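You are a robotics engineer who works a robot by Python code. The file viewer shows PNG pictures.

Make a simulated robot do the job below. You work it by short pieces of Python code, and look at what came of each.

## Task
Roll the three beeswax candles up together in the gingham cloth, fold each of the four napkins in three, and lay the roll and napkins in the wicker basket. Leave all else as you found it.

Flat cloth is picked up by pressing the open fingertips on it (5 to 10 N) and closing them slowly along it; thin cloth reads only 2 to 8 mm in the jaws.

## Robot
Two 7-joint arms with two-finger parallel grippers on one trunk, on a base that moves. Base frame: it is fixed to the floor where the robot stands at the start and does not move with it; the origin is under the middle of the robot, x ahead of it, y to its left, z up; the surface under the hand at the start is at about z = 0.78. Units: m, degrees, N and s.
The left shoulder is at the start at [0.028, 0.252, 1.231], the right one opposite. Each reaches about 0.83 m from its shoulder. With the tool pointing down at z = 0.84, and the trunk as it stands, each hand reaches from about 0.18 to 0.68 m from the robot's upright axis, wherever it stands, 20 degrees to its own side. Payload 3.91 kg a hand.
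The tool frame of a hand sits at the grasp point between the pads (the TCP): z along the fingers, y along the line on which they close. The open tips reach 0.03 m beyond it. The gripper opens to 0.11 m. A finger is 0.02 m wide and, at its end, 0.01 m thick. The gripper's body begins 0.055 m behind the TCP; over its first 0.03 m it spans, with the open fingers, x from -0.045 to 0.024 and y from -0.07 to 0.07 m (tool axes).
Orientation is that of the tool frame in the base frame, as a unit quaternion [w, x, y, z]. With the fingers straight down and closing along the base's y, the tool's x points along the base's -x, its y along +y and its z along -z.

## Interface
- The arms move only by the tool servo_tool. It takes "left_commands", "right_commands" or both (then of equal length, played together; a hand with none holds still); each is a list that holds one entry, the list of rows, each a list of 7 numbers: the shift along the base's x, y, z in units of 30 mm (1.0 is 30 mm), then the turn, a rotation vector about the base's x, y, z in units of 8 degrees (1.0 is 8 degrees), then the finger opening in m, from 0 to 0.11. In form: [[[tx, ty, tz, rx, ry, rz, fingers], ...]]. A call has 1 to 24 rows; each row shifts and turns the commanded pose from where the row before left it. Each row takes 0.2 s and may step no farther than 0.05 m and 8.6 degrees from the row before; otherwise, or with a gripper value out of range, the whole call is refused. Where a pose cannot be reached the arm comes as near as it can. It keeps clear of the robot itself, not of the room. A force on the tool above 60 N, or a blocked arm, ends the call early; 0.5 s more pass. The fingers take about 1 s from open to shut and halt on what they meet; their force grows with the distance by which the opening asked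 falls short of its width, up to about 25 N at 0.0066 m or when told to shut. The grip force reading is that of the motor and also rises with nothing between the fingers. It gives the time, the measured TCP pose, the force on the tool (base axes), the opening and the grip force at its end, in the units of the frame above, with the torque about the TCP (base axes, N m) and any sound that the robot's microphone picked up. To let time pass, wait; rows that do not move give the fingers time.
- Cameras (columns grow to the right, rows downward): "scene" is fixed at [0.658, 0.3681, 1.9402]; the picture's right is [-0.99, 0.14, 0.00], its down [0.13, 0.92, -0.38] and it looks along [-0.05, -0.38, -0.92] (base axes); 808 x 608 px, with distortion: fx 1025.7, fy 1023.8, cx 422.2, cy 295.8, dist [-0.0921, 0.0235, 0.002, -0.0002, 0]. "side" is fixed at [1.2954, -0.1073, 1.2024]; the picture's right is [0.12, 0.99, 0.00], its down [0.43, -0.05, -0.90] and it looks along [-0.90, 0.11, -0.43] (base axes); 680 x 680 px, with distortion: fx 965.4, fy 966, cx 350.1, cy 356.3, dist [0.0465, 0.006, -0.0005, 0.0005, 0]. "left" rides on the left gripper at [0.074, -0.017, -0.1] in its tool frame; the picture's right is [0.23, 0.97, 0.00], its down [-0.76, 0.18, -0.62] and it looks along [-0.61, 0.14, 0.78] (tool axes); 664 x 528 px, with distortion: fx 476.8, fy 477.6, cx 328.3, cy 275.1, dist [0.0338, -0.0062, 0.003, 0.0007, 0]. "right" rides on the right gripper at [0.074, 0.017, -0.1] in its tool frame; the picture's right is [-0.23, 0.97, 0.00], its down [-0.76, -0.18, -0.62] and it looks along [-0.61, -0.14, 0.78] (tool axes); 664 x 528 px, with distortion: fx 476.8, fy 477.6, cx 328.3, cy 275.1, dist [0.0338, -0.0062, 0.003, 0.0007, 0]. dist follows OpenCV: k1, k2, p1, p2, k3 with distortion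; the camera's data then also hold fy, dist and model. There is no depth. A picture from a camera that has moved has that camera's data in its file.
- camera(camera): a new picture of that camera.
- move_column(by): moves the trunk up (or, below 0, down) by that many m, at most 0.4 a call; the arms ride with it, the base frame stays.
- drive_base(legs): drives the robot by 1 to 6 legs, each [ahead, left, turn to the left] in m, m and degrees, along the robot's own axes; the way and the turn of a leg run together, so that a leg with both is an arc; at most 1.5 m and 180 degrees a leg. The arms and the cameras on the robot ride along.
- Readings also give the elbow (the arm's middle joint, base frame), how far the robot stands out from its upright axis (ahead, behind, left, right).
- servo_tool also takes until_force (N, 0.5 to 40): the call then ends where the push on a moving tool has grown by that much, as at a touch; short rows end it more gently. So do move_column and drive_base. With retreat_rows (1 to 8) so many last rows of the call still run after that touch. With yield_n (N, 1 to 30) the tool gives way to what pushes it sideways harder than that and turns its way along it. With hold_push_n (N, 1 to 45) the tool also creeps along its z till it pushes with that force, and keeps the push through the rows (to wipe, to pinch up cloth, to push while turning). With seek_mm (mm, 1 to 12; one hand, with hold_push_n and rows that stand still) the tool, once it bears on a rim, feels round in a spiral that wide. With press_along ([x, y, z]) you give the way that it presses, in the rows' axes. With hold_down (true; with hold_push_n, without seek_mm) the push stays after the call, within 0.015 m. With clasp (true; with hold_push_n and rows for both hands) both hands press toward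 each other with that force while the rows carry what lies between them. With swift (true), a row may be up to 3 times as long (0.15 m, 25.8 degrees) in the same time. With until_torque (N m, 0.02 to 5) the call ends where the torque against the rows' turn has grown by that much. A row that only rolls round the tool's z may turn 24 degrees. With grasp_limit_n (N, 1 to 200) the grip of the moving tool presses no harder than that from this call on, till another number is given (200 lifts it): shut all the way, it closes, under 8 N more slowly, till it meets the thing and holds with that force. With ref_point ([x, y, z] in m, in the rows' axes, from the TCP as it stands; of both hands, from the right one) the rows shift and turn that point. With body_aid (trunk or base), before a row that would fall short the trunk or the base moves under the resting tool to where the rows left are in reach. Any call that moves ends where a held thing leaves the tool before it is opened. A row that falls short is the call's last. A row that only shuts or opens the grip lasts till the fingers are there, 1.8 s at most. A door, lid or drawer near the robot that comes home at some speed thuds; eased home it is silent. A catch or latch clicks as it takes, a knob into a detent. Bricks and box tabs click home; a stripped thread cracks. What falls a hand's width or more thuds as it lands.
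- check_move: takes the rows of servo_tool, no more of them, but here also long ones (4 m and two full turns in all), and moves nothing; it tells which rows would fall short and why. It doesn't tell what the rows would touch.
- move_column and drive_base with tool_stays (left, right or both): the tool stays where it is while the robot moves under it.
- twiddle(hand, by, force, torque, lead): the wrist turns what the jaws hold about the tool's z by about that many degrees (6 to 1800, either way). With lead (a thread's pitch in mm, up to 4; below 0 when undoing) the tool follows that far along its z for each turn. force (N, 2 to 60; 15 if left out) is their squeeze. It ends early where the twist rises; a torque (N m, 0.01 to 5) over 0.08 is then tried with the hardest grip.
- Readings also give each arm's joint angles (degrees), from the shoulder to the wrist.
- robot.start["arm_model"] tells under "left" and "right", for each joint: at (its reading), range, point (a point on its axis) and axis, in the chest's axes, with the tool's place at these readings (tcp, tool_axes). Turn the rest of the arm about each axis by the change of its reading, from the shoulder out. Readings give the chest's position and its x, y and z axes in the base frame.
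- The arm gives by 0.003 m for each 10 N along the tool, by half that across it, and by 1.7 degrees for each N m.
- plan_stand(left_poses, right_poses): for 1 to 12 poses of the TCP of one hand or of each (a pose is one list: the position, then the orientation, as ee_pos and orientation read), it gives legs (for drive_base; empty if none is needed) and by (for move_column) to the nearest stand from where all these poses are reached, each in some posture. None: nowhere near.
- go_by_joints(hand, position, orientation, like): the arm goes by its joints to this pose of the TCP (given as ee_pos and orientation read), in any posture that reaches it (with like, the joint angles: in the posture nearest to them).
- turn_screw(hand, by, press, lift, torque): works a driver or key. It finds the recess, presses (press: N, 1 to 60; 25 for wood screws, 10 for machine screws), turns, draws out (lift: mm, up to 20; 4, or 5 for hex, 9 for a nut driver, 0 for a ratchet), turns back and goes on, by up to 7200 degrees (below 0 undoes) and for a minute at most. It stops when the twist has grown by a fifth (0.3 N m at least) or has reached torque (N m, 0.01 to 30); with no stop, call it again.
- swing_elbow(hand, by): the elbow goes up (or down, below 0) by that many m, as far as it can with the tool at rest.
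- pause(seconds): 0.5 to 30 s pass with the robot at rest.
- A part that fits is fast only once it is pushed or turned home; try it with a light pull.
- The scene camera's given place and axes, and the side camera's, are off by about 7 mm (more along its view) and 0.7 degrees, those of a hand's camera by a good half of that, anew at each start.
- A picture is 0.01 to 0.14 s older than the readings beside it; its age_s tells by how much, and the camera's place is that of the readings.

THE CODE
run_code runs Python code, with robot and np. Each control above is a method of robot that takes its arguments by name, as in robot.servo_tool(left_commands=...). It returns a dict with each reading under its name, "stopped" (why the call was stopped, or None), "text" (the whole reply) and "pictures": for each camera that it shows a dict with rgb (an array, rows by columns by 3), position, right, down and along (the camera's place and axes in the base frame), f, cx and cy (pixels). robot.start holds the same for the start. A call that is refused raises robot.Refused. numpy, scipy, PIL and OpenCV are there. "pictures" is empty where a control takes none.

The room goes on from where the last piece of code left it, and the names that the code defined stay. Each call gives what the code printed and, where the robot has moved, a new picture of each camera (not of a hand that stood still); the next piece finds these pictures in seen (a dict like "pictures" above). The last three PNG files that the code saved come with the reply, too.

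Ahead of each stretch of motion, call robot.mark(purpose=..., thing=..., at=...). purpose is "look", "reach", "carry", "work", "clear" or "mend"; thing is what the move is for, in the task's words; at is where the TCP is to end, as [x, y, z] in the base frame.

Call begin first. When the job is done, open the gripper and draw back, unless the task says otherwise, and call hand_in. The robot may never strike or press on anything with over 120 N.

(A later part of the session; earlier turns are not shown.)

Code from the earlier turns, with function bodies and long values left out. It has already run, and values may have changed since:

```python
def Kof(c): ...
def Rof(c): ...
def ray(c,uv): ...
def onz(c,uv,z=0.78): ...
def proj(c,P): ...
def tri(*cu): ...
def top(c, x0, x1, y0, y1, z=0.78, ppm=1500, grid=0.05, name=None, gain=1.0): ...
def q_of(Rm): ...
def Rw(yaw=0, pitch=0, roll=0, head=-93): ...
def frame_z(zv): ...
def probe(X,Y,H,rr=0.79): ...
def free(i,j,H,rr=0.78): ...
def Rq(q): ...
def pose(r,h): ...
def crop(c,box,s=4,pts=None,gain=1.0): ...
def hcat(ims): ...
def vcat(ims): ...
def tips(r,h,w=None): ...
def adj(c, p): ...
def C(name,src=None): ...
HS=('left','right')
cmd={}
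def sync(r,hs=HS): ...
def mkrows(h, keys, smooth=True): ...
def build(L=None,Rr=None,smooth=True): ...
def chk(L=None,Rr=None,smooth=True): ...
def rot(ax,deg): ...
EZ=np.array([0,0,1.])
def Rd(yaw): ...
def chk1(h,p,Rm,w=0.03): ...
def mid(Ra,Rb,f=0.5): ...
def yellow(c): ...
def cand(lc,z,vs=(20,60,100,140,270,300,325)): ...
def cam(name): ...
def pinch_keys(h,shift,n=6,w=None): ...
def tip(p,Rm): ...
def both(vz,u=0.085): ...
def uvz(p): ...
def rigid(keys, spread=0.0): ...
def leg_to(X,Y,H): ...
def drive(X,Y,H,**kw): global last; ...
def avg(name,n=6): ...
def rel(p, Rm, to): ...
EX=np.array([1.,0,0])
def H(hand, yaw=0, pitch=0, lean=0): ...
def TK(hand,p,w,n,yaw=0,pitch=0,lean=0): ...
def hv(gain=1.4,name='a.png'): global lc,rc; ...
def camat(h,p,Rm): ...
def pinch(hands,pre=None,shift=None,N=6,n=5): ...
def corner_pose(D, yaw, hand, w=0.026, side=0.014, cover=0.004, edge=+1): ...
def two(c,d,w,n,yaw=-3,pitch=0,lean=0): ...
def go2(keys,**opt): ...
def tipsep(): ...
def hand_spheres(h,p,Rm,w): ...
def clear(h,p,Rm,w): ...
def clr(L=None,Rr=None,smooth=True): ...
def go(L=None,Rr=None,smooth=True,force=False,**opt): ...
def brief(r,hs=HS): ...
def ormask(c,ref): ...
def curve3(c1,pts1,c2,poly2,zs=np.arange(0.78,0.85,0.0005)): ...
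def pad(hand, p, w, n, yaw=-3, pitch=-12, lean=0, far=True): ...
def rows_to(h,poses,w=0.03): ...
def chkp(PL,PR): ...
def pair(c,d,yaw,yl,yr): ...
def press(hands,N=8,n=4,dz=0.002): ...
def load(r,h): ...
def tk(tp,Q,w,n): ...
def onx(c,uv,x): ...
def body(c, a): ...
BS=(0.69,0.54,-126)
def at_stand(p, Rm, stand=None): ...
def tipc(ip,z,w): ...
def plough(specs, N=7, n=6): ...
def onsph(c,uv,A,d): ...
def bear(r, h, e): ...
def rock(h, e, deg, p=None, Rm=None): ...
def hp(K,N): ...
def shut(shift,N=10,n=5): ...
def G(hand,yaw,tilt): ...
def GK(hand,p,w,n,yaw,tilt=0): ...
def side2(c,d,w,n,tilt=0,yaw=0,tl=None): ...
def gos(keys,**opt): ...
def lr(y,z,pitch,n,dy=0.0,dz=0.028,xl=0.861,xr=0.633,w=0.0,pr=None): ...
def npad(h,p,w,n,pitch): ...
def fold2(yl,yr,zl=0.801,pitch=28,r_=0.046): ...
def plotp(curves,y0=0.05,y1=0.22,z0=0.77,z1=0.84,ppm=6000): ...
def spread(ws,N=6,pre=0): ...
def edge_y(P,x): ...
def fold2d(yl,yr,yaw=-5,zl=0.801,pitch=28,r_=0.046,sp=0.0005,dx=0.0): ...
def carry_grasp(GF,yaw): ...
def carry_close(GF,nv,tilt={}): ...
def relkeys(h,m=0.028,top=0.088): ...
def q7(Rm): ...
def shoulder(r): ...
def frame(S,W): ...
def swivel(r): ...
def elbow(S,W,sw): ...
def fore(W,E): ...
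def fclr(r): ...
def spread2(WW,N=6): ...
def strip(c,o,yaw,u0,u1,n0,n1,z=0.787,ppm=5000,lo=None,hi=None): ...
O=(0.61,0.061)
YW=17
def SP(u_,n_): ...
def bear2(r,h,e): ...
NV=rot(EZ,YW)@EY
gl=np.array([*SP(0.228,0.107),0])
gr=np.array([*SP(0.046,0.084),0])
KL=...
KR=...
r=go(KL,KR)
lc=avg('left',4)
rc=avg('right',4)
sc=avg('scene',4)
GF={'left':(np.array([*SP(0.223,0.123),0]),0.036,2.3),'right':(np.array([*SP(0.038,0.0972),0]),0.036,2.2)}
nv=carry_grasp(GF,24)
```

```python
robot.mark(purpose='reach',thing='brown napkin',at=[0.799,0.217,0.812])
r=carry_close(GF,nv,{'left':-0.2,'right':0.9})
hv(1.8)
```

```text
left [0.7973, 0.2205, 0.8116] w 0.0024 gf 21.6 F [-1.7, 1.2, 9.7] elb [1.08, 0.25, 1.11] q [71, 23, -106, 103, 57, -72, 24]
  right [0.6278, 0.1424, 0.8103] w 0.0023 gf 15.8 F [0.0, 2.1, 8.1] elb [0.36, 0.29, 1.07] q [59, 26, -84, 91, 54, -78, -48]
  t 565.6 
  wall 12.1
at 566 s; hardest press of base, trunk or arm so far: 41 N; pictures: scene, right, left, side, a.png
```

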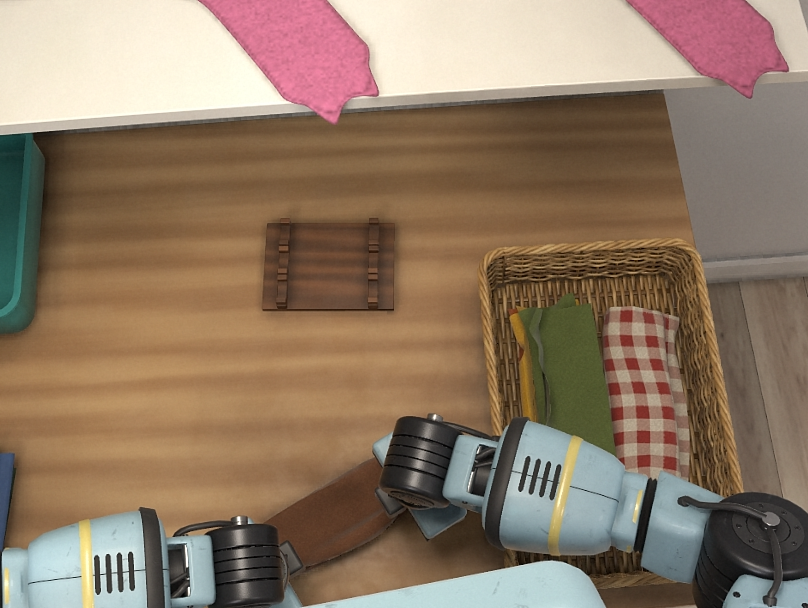

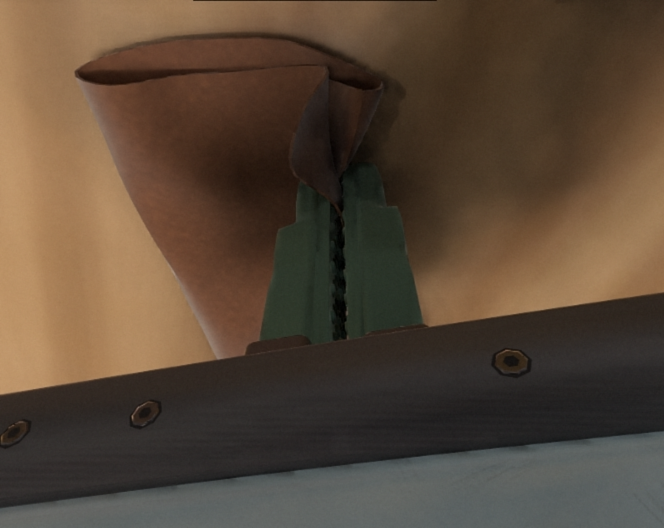

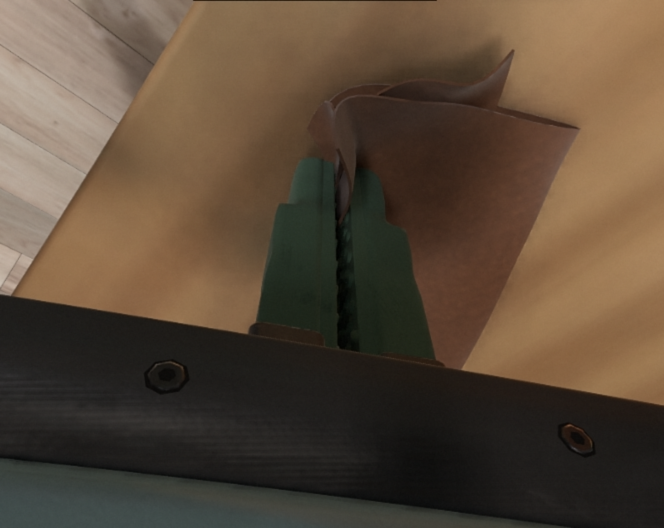

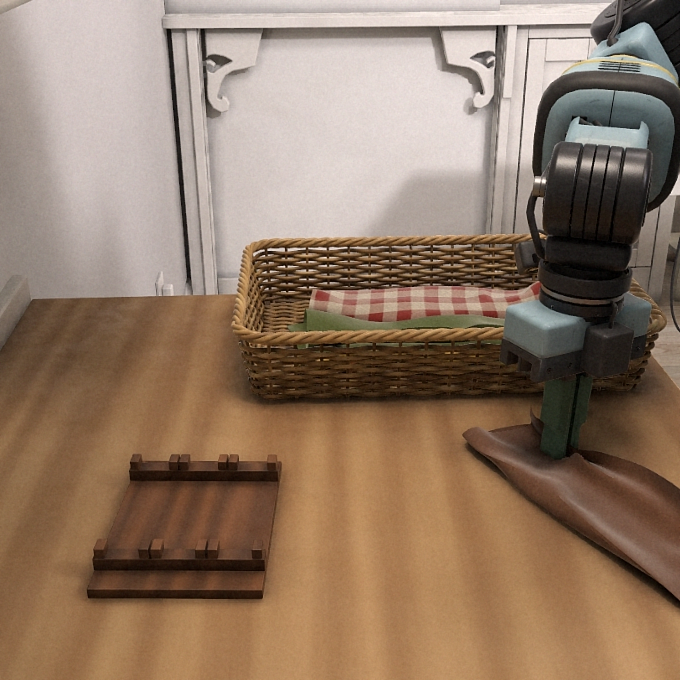

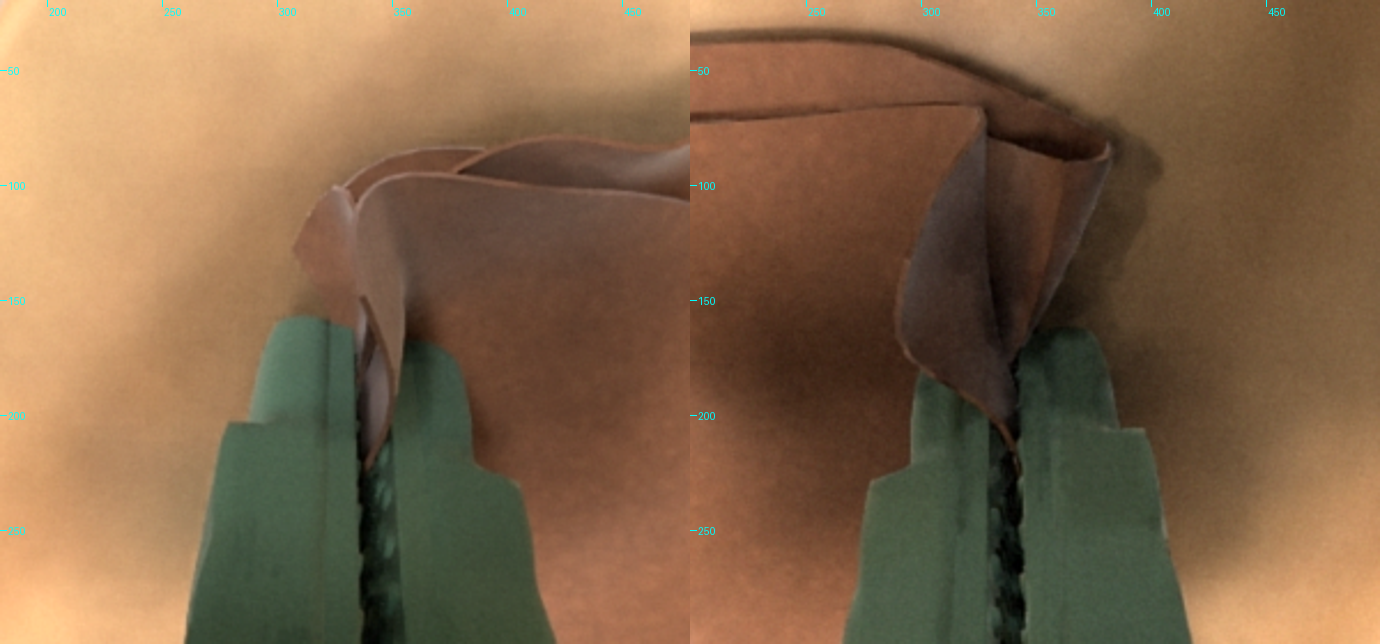

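```python
c0=(cmd['left'][0]+cmd['right'][0])/2; print(c0)
robot.mark(purpose='carry',thing='brown napkin',at=[0.815,0.19,0.925])
KL,KR=rigid([(c0+0.004*EZ,0,2),([c0[0]+0.004,c0[1]-0.008,0.85],-1,2),([c0[0]+0.018,c0[1]-0.03,0.925],-8,3)])
print(clr(KL,KR,False))
r=go(KL,KR,smooth=False)
hv(1.6)
```

```text
[0.71255 0.18145 0.80828]
{'left': [0.202, 0.256, 0.081], 'right': [0.028, 0.196, 0.08]}
  off left [ 2.3 -1.  -0.6] 0.5
  left [0.8222, 0.1773, 0.9248] w 0.0024 gf 21.7 F [-1.2, -0.8, -0.2] elb [1.12, 0.24, 1.18] q [84, 29, -100, 110, 71, -79, 11]
  right [0.6414, 0.124, 0.9234] w 0.0022 gf 15.2 F [1.1, 0.1, -0.3] elb [0.36, 0.27, 1.11] q [67, 25, -77, 99, 62, -92, -37]
  t 567.5 
  wall 10.8
at 568 s; hardest press of base, trunk or arm so far: 41 N; pictures: scene, right, left, side, a.png
```

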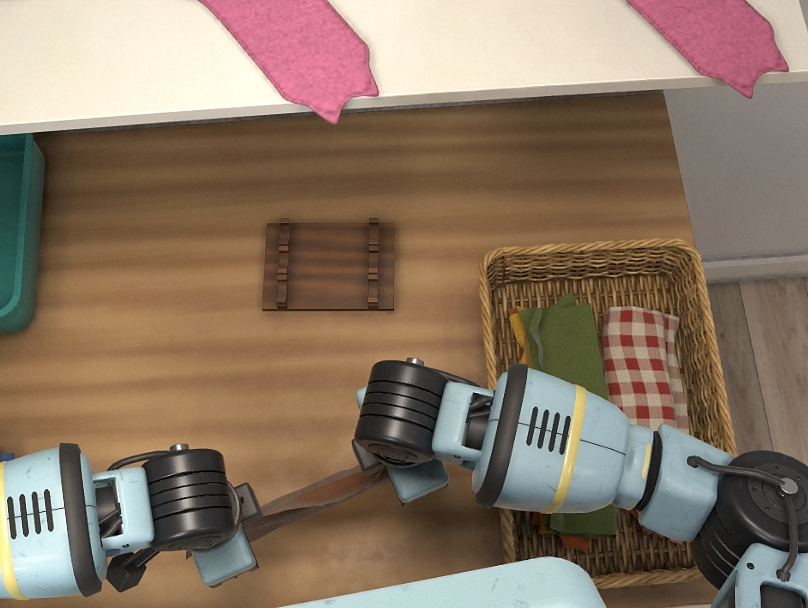

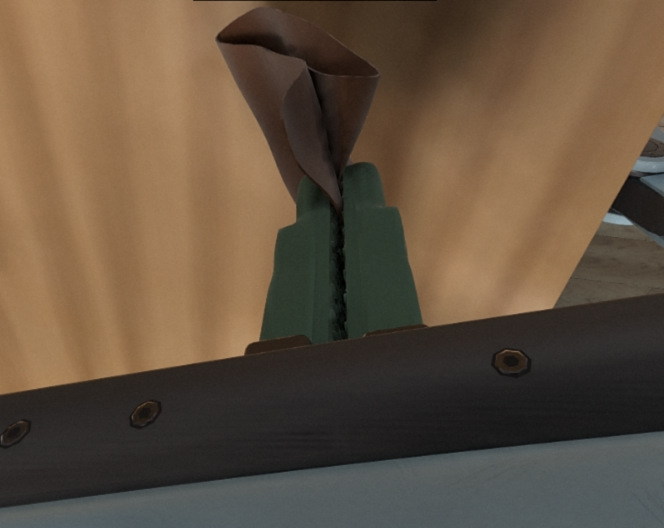

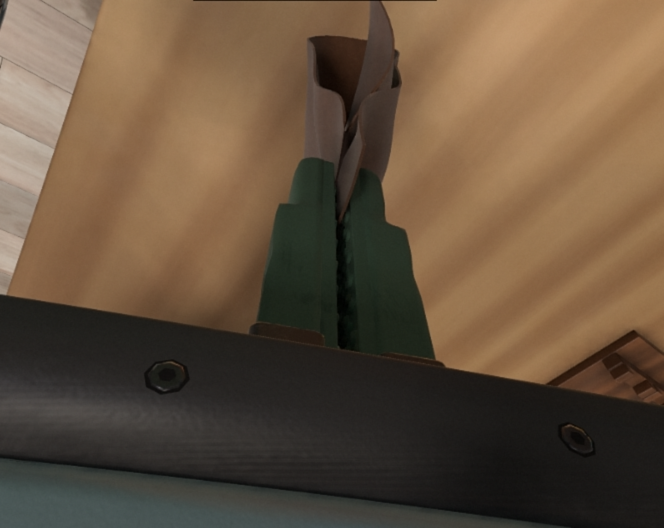

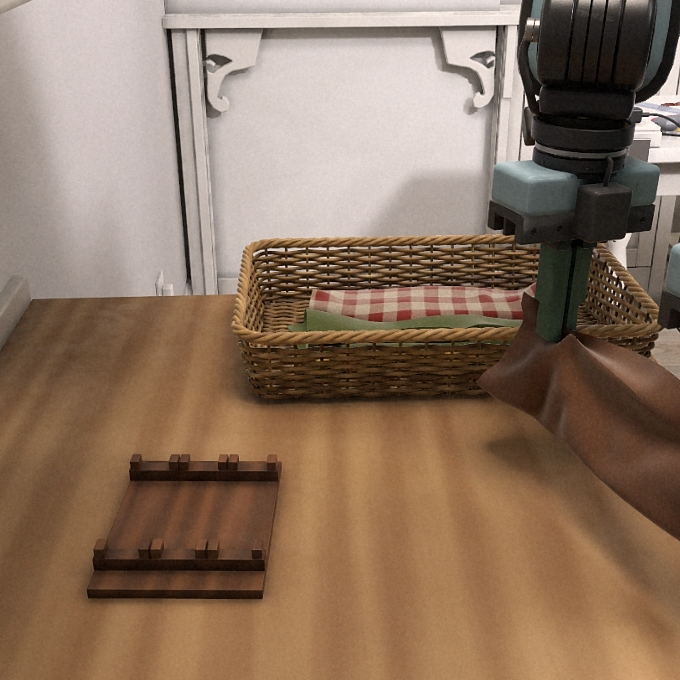

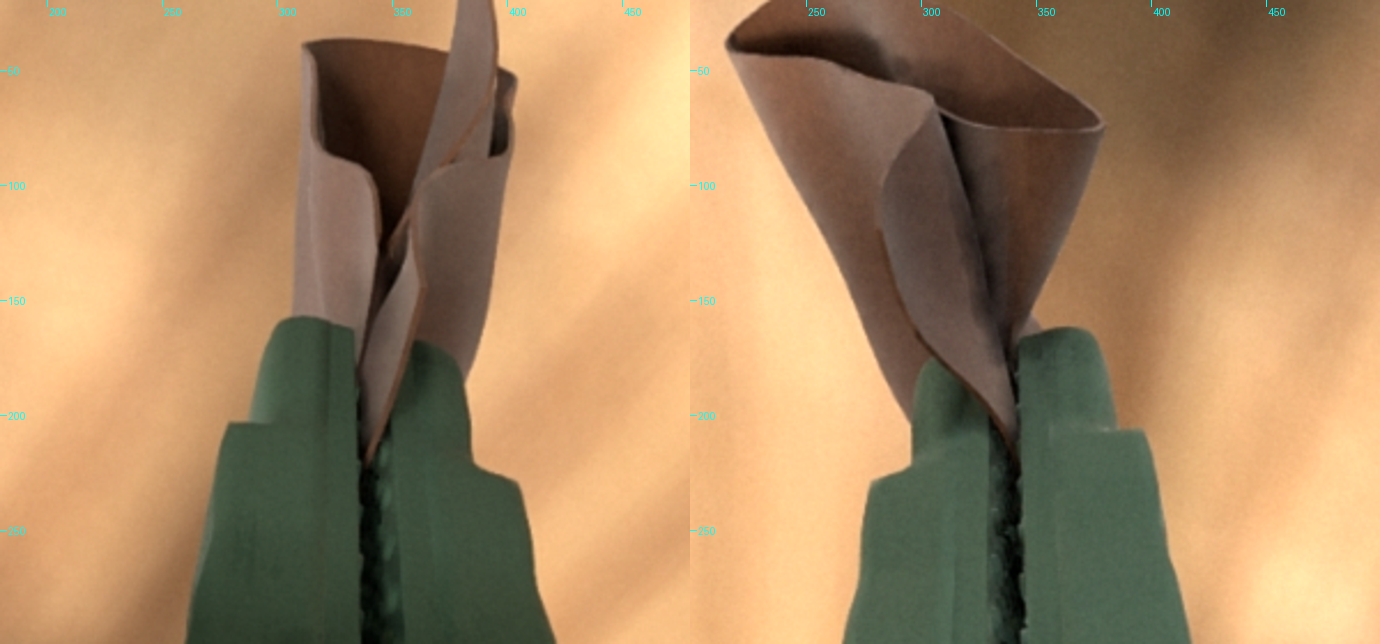

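```python
d=cmd['left'][0]-cmd['right'][0]; a0=np.degrees(np.arctan2(d[1],d[0])); print(a0,np.linalg.norm(d))
robot.mark(purpose='carry',thing='brown napkin',at=[0.467,-0.015,0.853])
c0=(cmd['left'][0]+cmd['right'][0])/2; D=-37-a0
KL,KR=rigid([((c0+np.array([0.775,0.095,0.990]))/2+0.008*EZ,D/2,4),([0.775,0.095,0.990],D,5)])
print(clr(KL,KR,False))
r=go(KL,KR,smooth=False)
r=drive(*BS)
for h in HS: cmd[h][2]=0.0
hv(1.6)
```

```text
16.73868878483027 0.18662939854160165
{'left': [0.276, 0.111, 0.209], 'right': [0.104, 0.197, 0.207]}
  left [0.8511, 0.038, 0.99] w 0.0023 gf 21.8 F [-1.1, -0.6, 0.1] elb [1.1, 0.22, 1.23] q [92, 26, -96, 84, 85, -80, -68]
  right [0.7003, 0.1504, 0.9886] w 0.0022 gf 16.0 F [0.9, 0.1, -0.1] elb [0.41, 0.24, 1.13] q [72, 16, -76, 101, 66, -102, 27]
  t 569.8 
  wall 12.2
  left [0.4851, 0.0675, 0.9902] w 0.0024 gf 22.0 F [-1.2, 0.1, 0.0] elb [0.8, 0.07, 1.23] q [92, 26, -96, 84, 85, -80, -68]
  right [0.4306, 0.2475, 0.9888] w 0.0022 gf 15.9 F [0.7, -0.7, -0.1] elb [0.25, 0.49, 1.13] q [72, 16, -76, 101, 66, -102, 27]
  t 572.0 
  base [0.6868, 0.5422, -126.8] wall 10.1
at 572 s; hardest press of base, trunk or arm so far: 41 N; pictures: scene, right, left, side, a.png
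```

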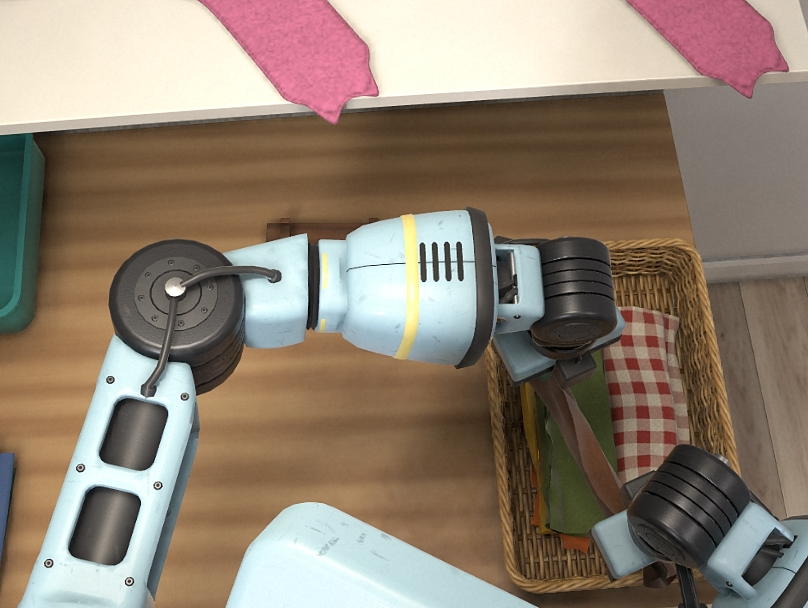

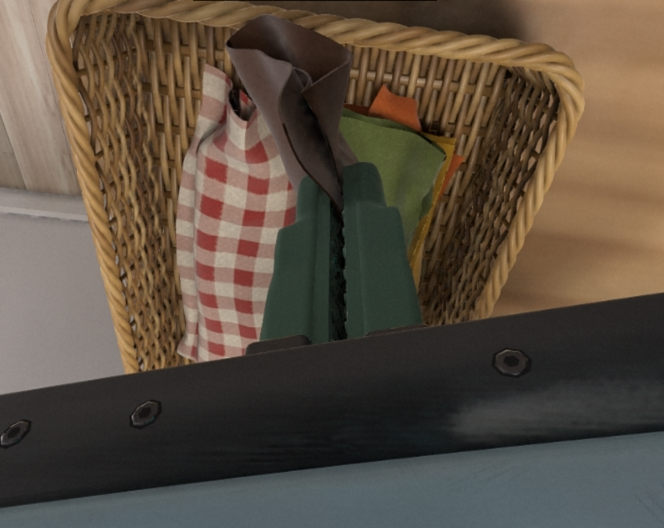

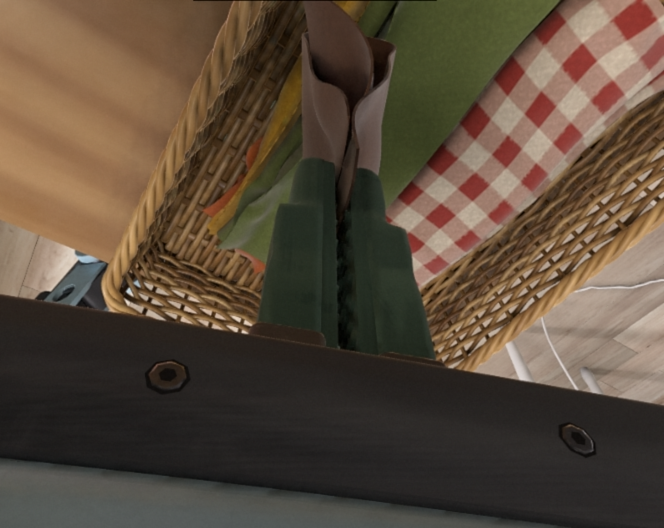

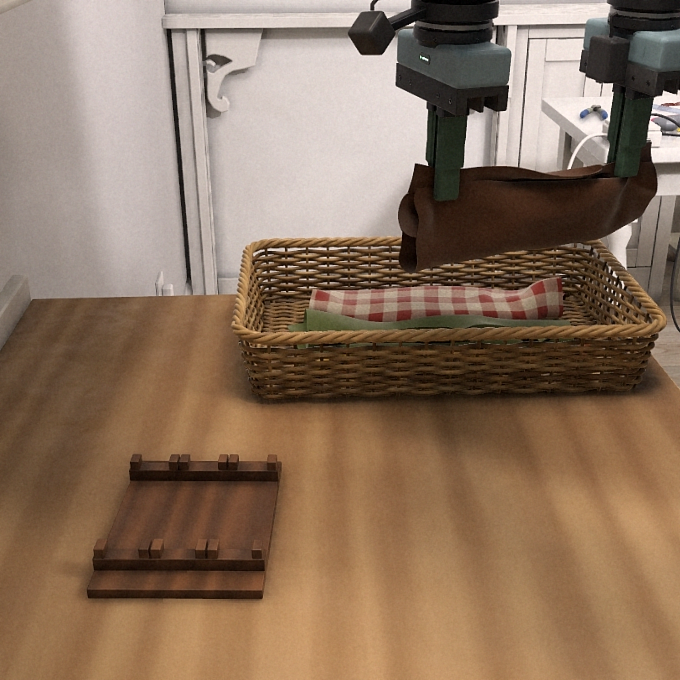

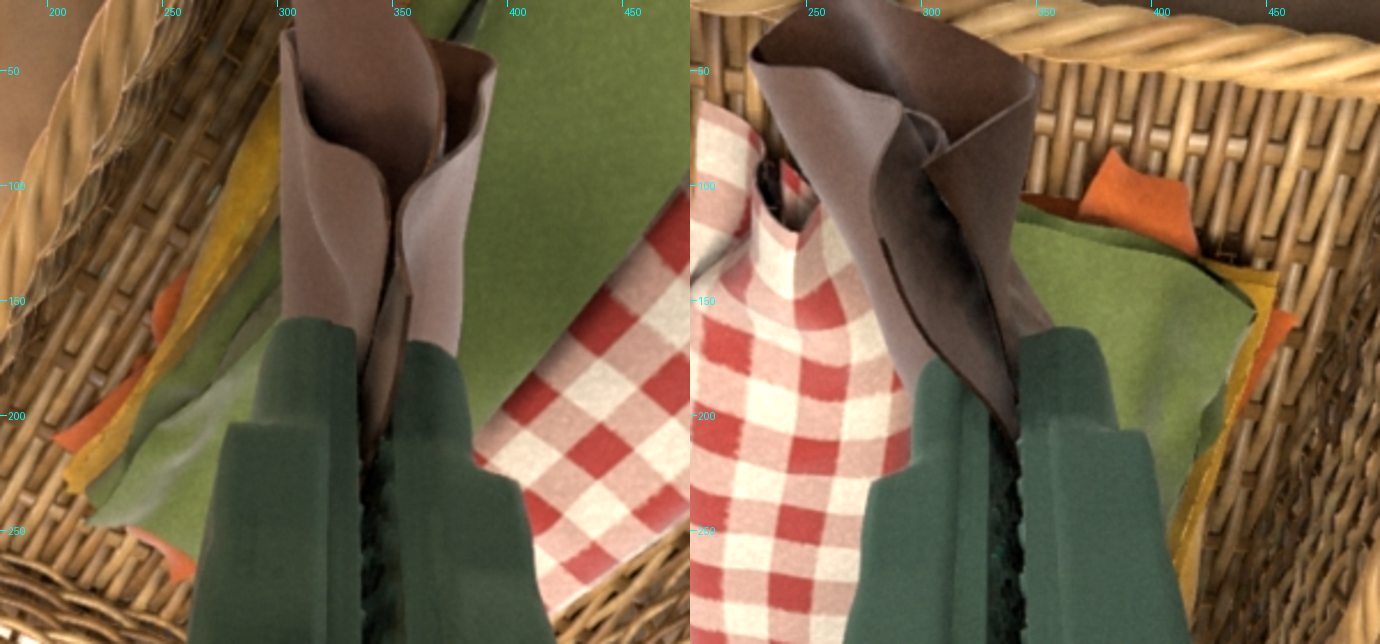

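```python
sc=avg('scene',4); lc=avg('left',3); rc=avg('right',3); sd=avg('side',4)
print(tri((sc,(549,532)),(rc,(444,156))))
print(tri((sc,(541,520)),(lc,(219,245))))
for x in (0.41,0.44,0.47): print([onx(sd,uv,x).round(3) for uv in ((310,308),(400,321),(470,315),(550,320))])
d=cmd['left'][0]-cmd['right'][0]; a0=np.degrees(np.arctan2(d[1],d[0])); da=-94-a0; print(a0,da)
dz=0.009
KL,KR=rigid([([0.436,0.092,0.970],da*.85,4),([0.417,0.081,0.925+dz],da,3),([0.418,0.081,0.899+dz],da,2),([0.440,0.080,0.882+dz],da,2),([0.459,0.079,0.861+dz],da,2),([0.467,0.078,0.843+dz],da,2)])
print(clr(KL,KR,False)); chk(KL,KR,False)
hcat([crop(sc,(490,430,660,600),4,None,1.3),crop(sd,(280,130,680,360),2,None,1.5)]).save('a.png')
```

```text
(array([0.49373437, 0.20198345, 0.81842854]), [0.0039, 0.0039])
(array([0.4979319 , 0.19334451, 0.83383907]), [0.0067, 0.0067])
[array([ 0.41 , -0.042,  0.832]), array([0.41 , 0.049, 0.813]), array([0.41 , 0.121, 0.816]), array([0.41 , 0.206, 0.806])]
[array([ 0.44 , -0.044,  0.845]), array([0.44 , 0.044, 0.827]), array([0.44 , 0.113, 0.829]), array([0.44 , 0.195, 0.82 ])]
[array([ 0.47 , -0.047,  0.857]), array([0.47 , 0.038, 0.84 ]), array([0.47 , 0.106, 0.842]), array([0.47 , 0.184, 0.833])]
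-73.15485391811167 -20.84514608188833
{'left': [0.037, 0.038, 0.124], 'right': [0.036, 0.221, 0.122]}
check: every row is in reach
at 572 s; hardest press of base, trunk or arm so far: 41 N; pictures: scene, side, a.png
```

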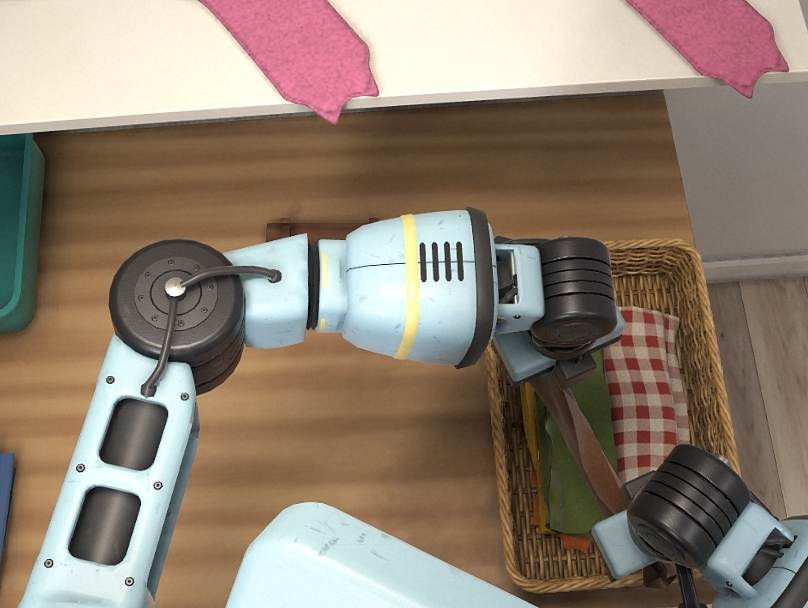

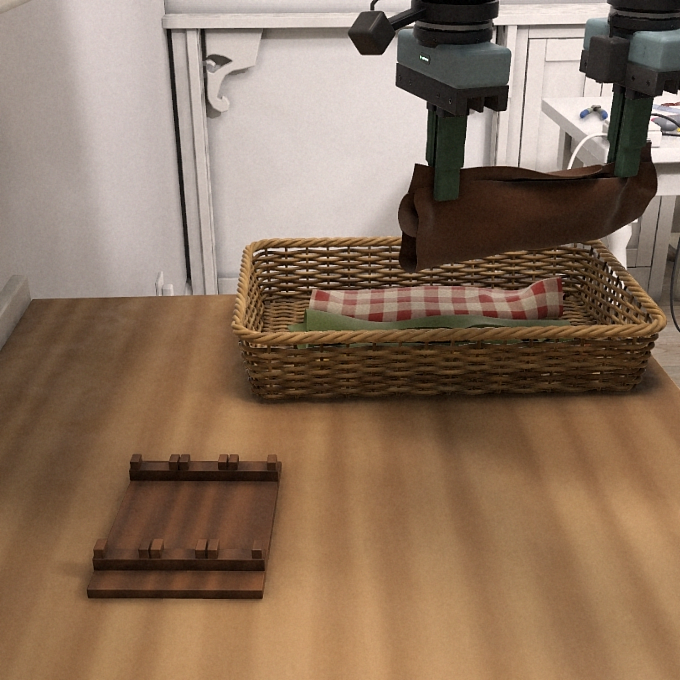

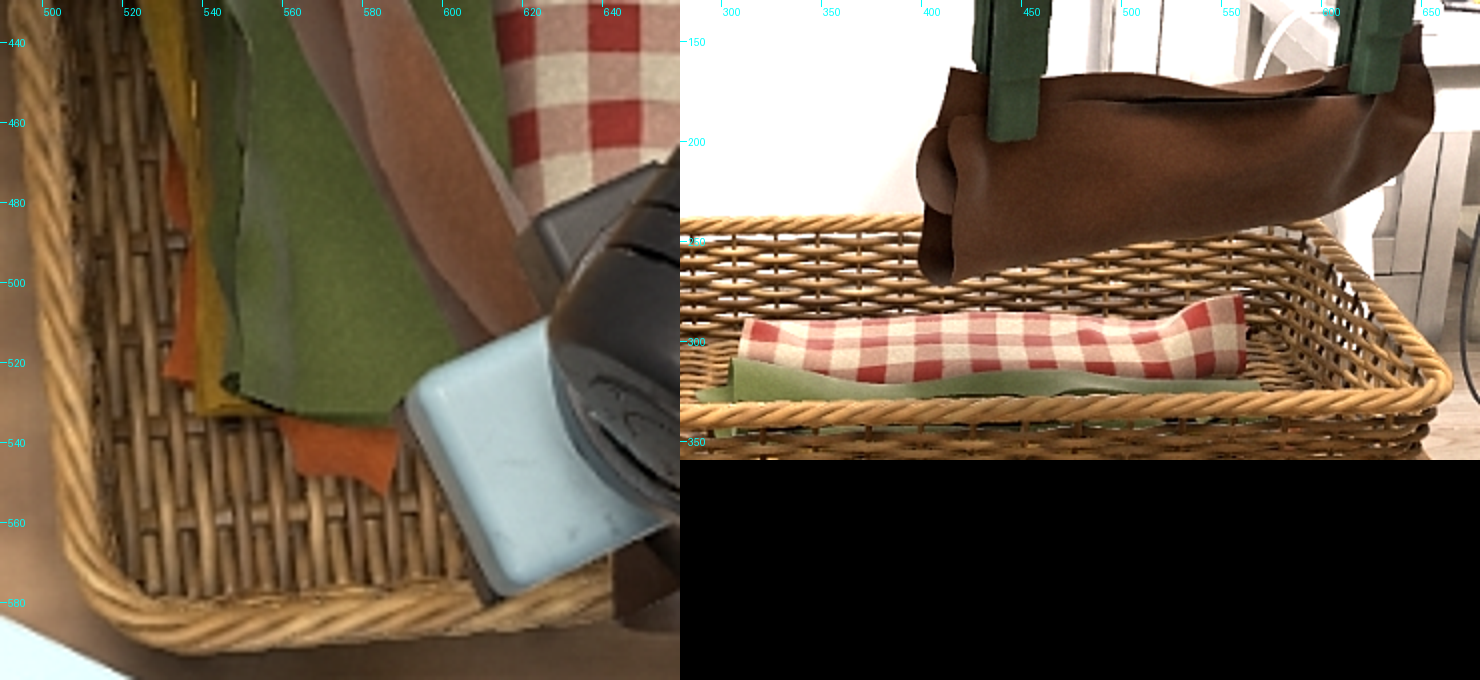

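```python
r=go(KL,KR,smooth=False)
hv(1.6)
```

```text
left [0.4595, -0.0157, 0.8524] w 0.0024 gf 21.7 F [-1.1, -0.1, 0.2] elb [0.72, 0.12, 1.15] q [78, 10, -96, 39, 86, -68, -118]
  right [0.4727, 0.172, 0.8511] w 0.0022 gf 15.5 F [0.4, -0.6, 0.1] elb [0.35, 0.45, 1.08] q [63, -1, -80, 68, 53, -87, 36]
  t 575.4 
  wall 36.6
at 575 s; hardest press of base, trunk or arm so far: 41 N; pictures: scene, right, left, side, a.png
```

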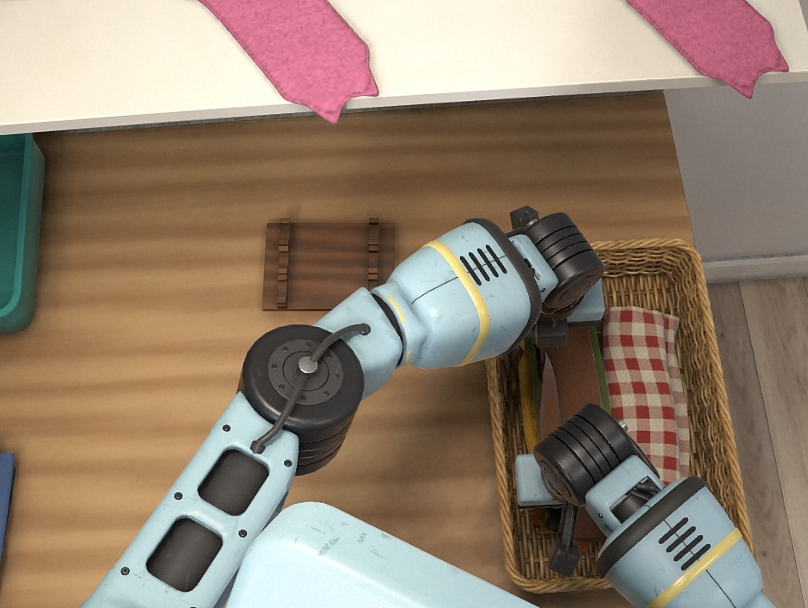

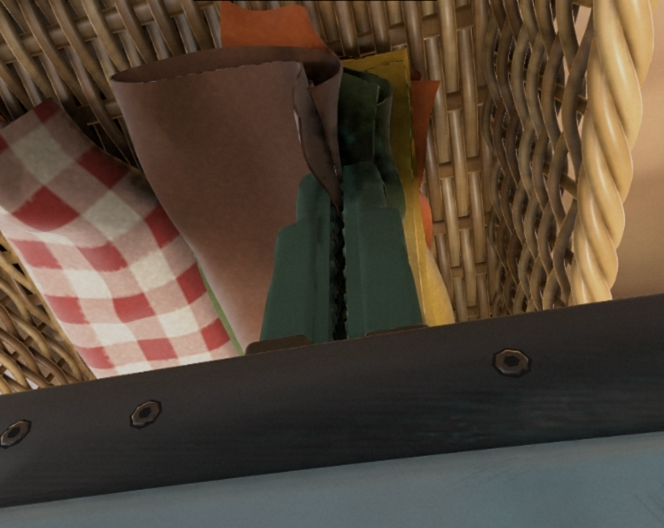

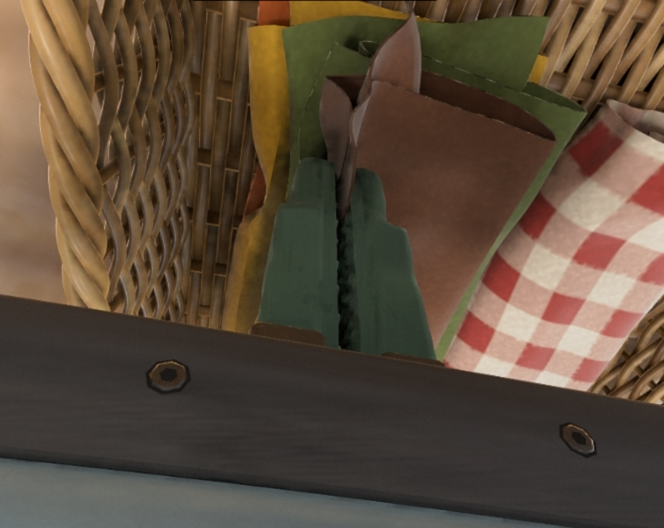

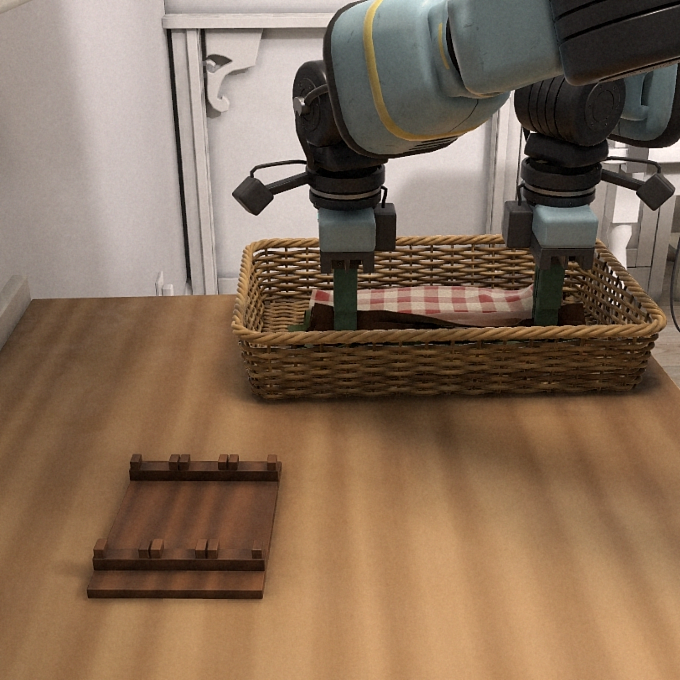

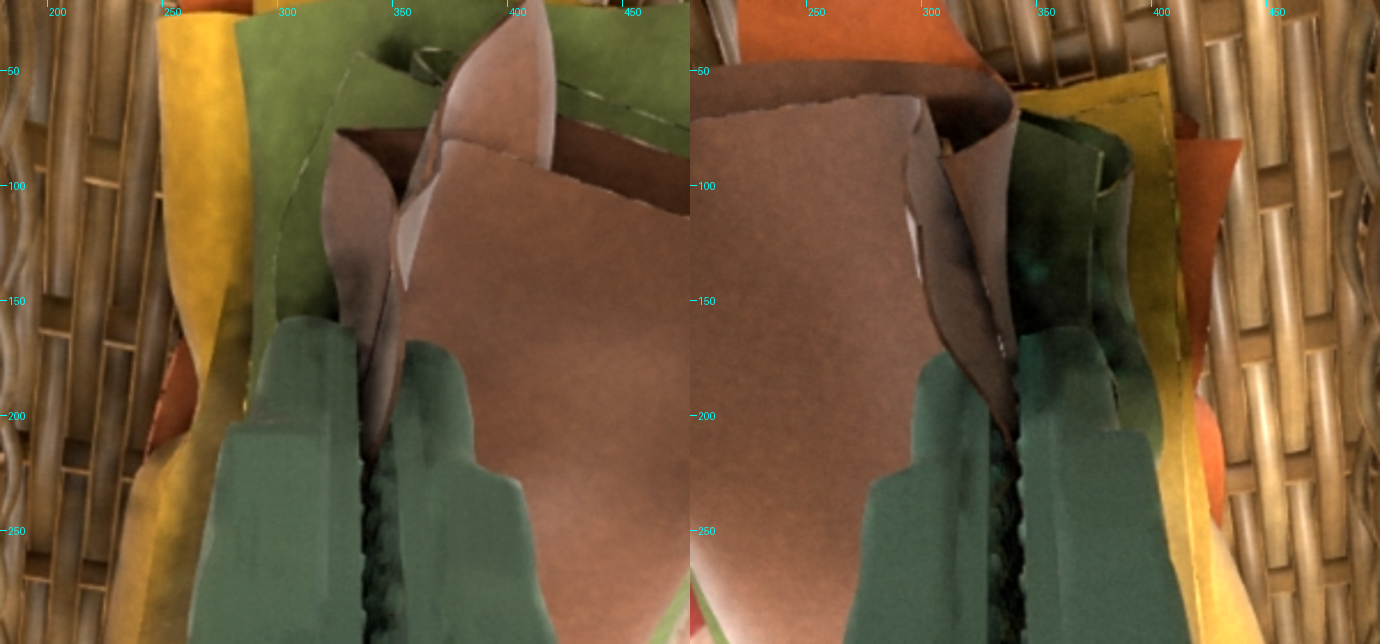

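```python
e=rot(EZ,-4)@EX
def relkeys2(h,m=0.030,top=0.095):
    p=cmd[h][0]
    return [(p+e*0.009-0.002*EZ,None,0.022,2),(p+e*(m-0.009)-0.002*EZ,None,0.018,2),(p+e*m+0.005*EZ,None,0.013,2),(p+e*(m+0.004)+0.035*EZ,None,0.013,2),(p+e*(m+0.004)+np.array([0,0.01,top]),None,0.03,3)]
KL,KR=relkeys2('left'),relkeys2('right')
print(clr(KL,KR))
robot.mark(purpose='clear',thing='brown napkin',at=[0.493,-0.008,0.947])
r=go(KL,KR)
lc=avg('left',3); rc=avg('right',3)
hcat([crop(lc,(100,0,600,330),1.4,None,1.5),crop(rc,(60,0,560,330),1.4,None,1.5)]).save('a.png')
```

```text
{'left': [0.001, 0.045, 0.122], 'right': [0.001, 0.228, 0.12]}
Traceback (most recent call last):
  File "code267", line 8, in <module>
    r=go(KL,KR)
  File "code69", line 32, in go
    if min(min(v) for v in c.values())<0.003 and not force: raise RuntimeError('clearance basket/shelf/table '+str(c))
                                                            ^^^^^^^^^^^^^^^^^^^^^^^^^^^^^^^^^^^^^^^^^^^^^^^^^^^^^^^^^^
RuntimeError: clearance basket/shelf/table {'left': [0.001, 0.045, 0.122], 'right': [0.001, 0.228, 0.12]}
at 576 s; hardest press of base, trunk or arm so far: 41 N; pictures: scene, side
```

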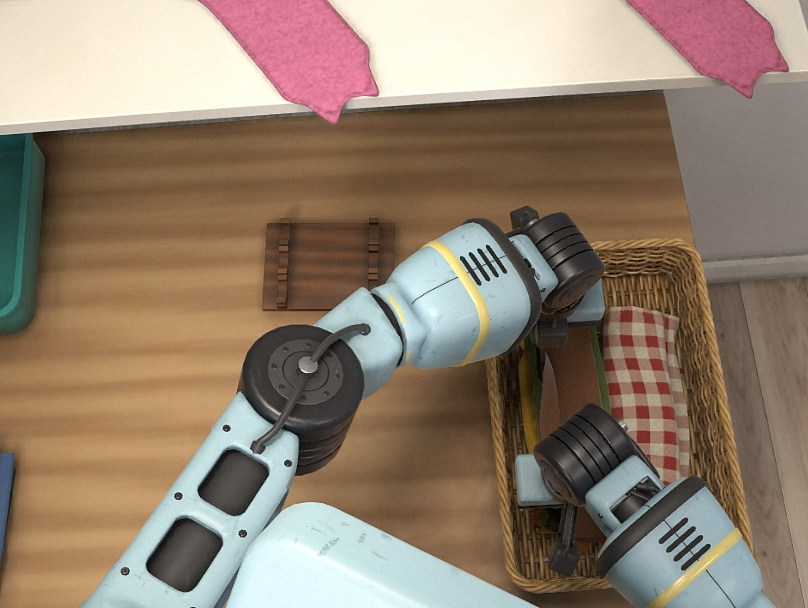

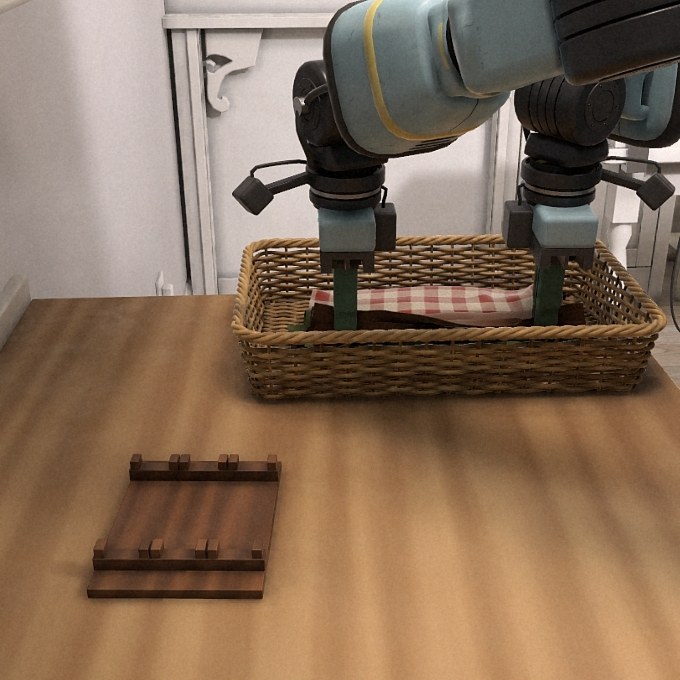

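```python
def relkeys2(h,m=0.029,top=0.095):
    p=cmd[h][0]
    return [(p+e*0.009-0.002*EZ,None,0.022,2),(p+e*(m-0.009)-0.002*EZ,None,0.018,2),(p+e*m+0.006*EZ,None,0.013,2),(p+e*(m+0.002)+0.036*EZ,None,0.013,2),(p+e*(m+0.002)+np.array([0,0.01,top]),None,0.02,3)]
KL,KR=relkeys2('left'),relkeys2('right')
print(clr(KL,KR))
r=go(KL,KR)
lc=avg('left',3); rc=avg('right',3)
hcat([crop(lc,(100,0,600,330),1.4,None,1.5),crop(rc,(60,0,560,330),1.4,None,1.5)]).save('a.png')
```

```text
{'left': [0.003, 0.045, 0.122], 'right': [0.002, 0.228, 0.12]}
Traceback (most recent call last):
  File "code268", line 6, in <module>
    r=go(KL,KR)
  File "code69", line 32, in go
    if min(min(v) for v in c.values())<0.003 and not force: raise RuntimeError('clearance basket/shelf/table '+str(c))
                                                            ^^^^^^^^^^^^^^^^^^^^^^^^^^^^^^^^^^^^^^^^^^^^^^^^^^^^^^^^^^
RuntimeError: clearance basket/shelf/table {'left': [0.003, 0.045, 0.122], 'right': [0.002, 0.228, 0.12]}
at 576 s; hardest press of base, trunk or arm so far: 41 N; pictures: scene, side
```

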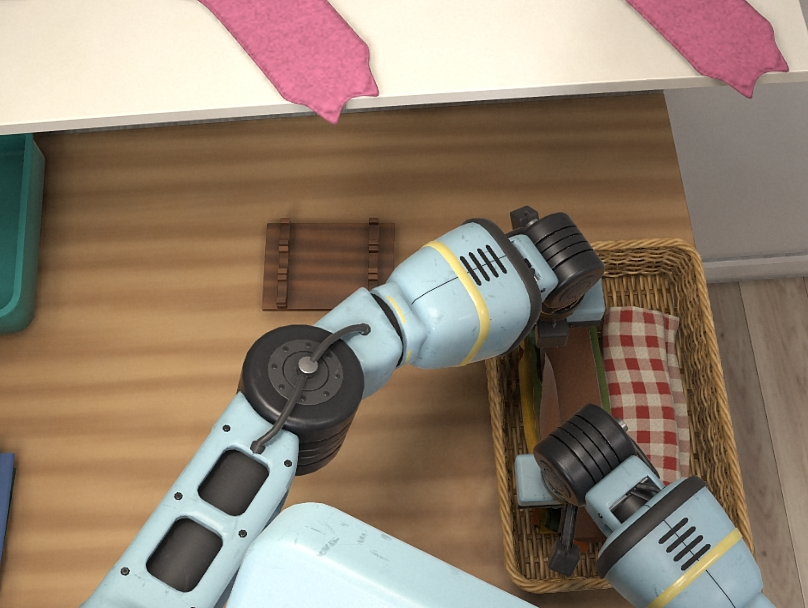

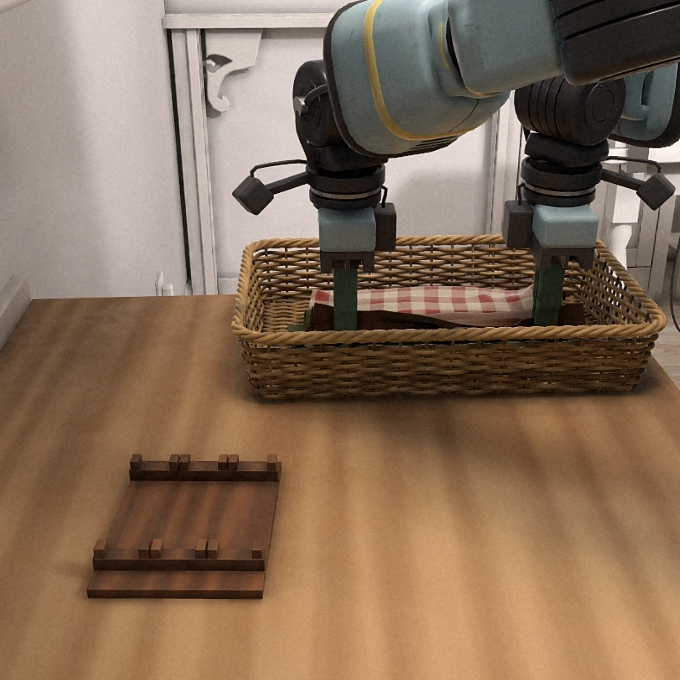

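```python
KL,KR=relkeys2('left',0.028),relkeys2('right',0.0275)
print(clr(KL,KR))
r=go(KL,KR)
lc=avg('left',3); rc=avg('right',3)
hcat([crop(lc,(100,0,600,330),1.4,None,1.5),crop(rc,(60,0,560,330),1.4,None,1.5)]).save('a.png')
```

```text
{'left': [0.004, 0.045, 0.122], 'right': [0.004, 0.228, 0.12]}
  left [0.49, -0.008, 0.9473] w 0.0211 gf 0.1 F [-1.0, -0.5, 0.1] elb [0.78, 0.08, 1.2] q [87, 24, -96, 65, 86, -76, -106]
  right [0.5022, 0.1799, 0.9465] w 0.021 gf 0.0 F [0.5, -0.1, 0.1] elb [0.34, 0.43, 1.11] q [69, -2, -76, 80, 58, -100, 44]
  t 578.7 
  wall 19.7
at 579 s; hardest press of base, trunk or arm so far: 41 N; pictures: scene, right, left, side, a.png
```

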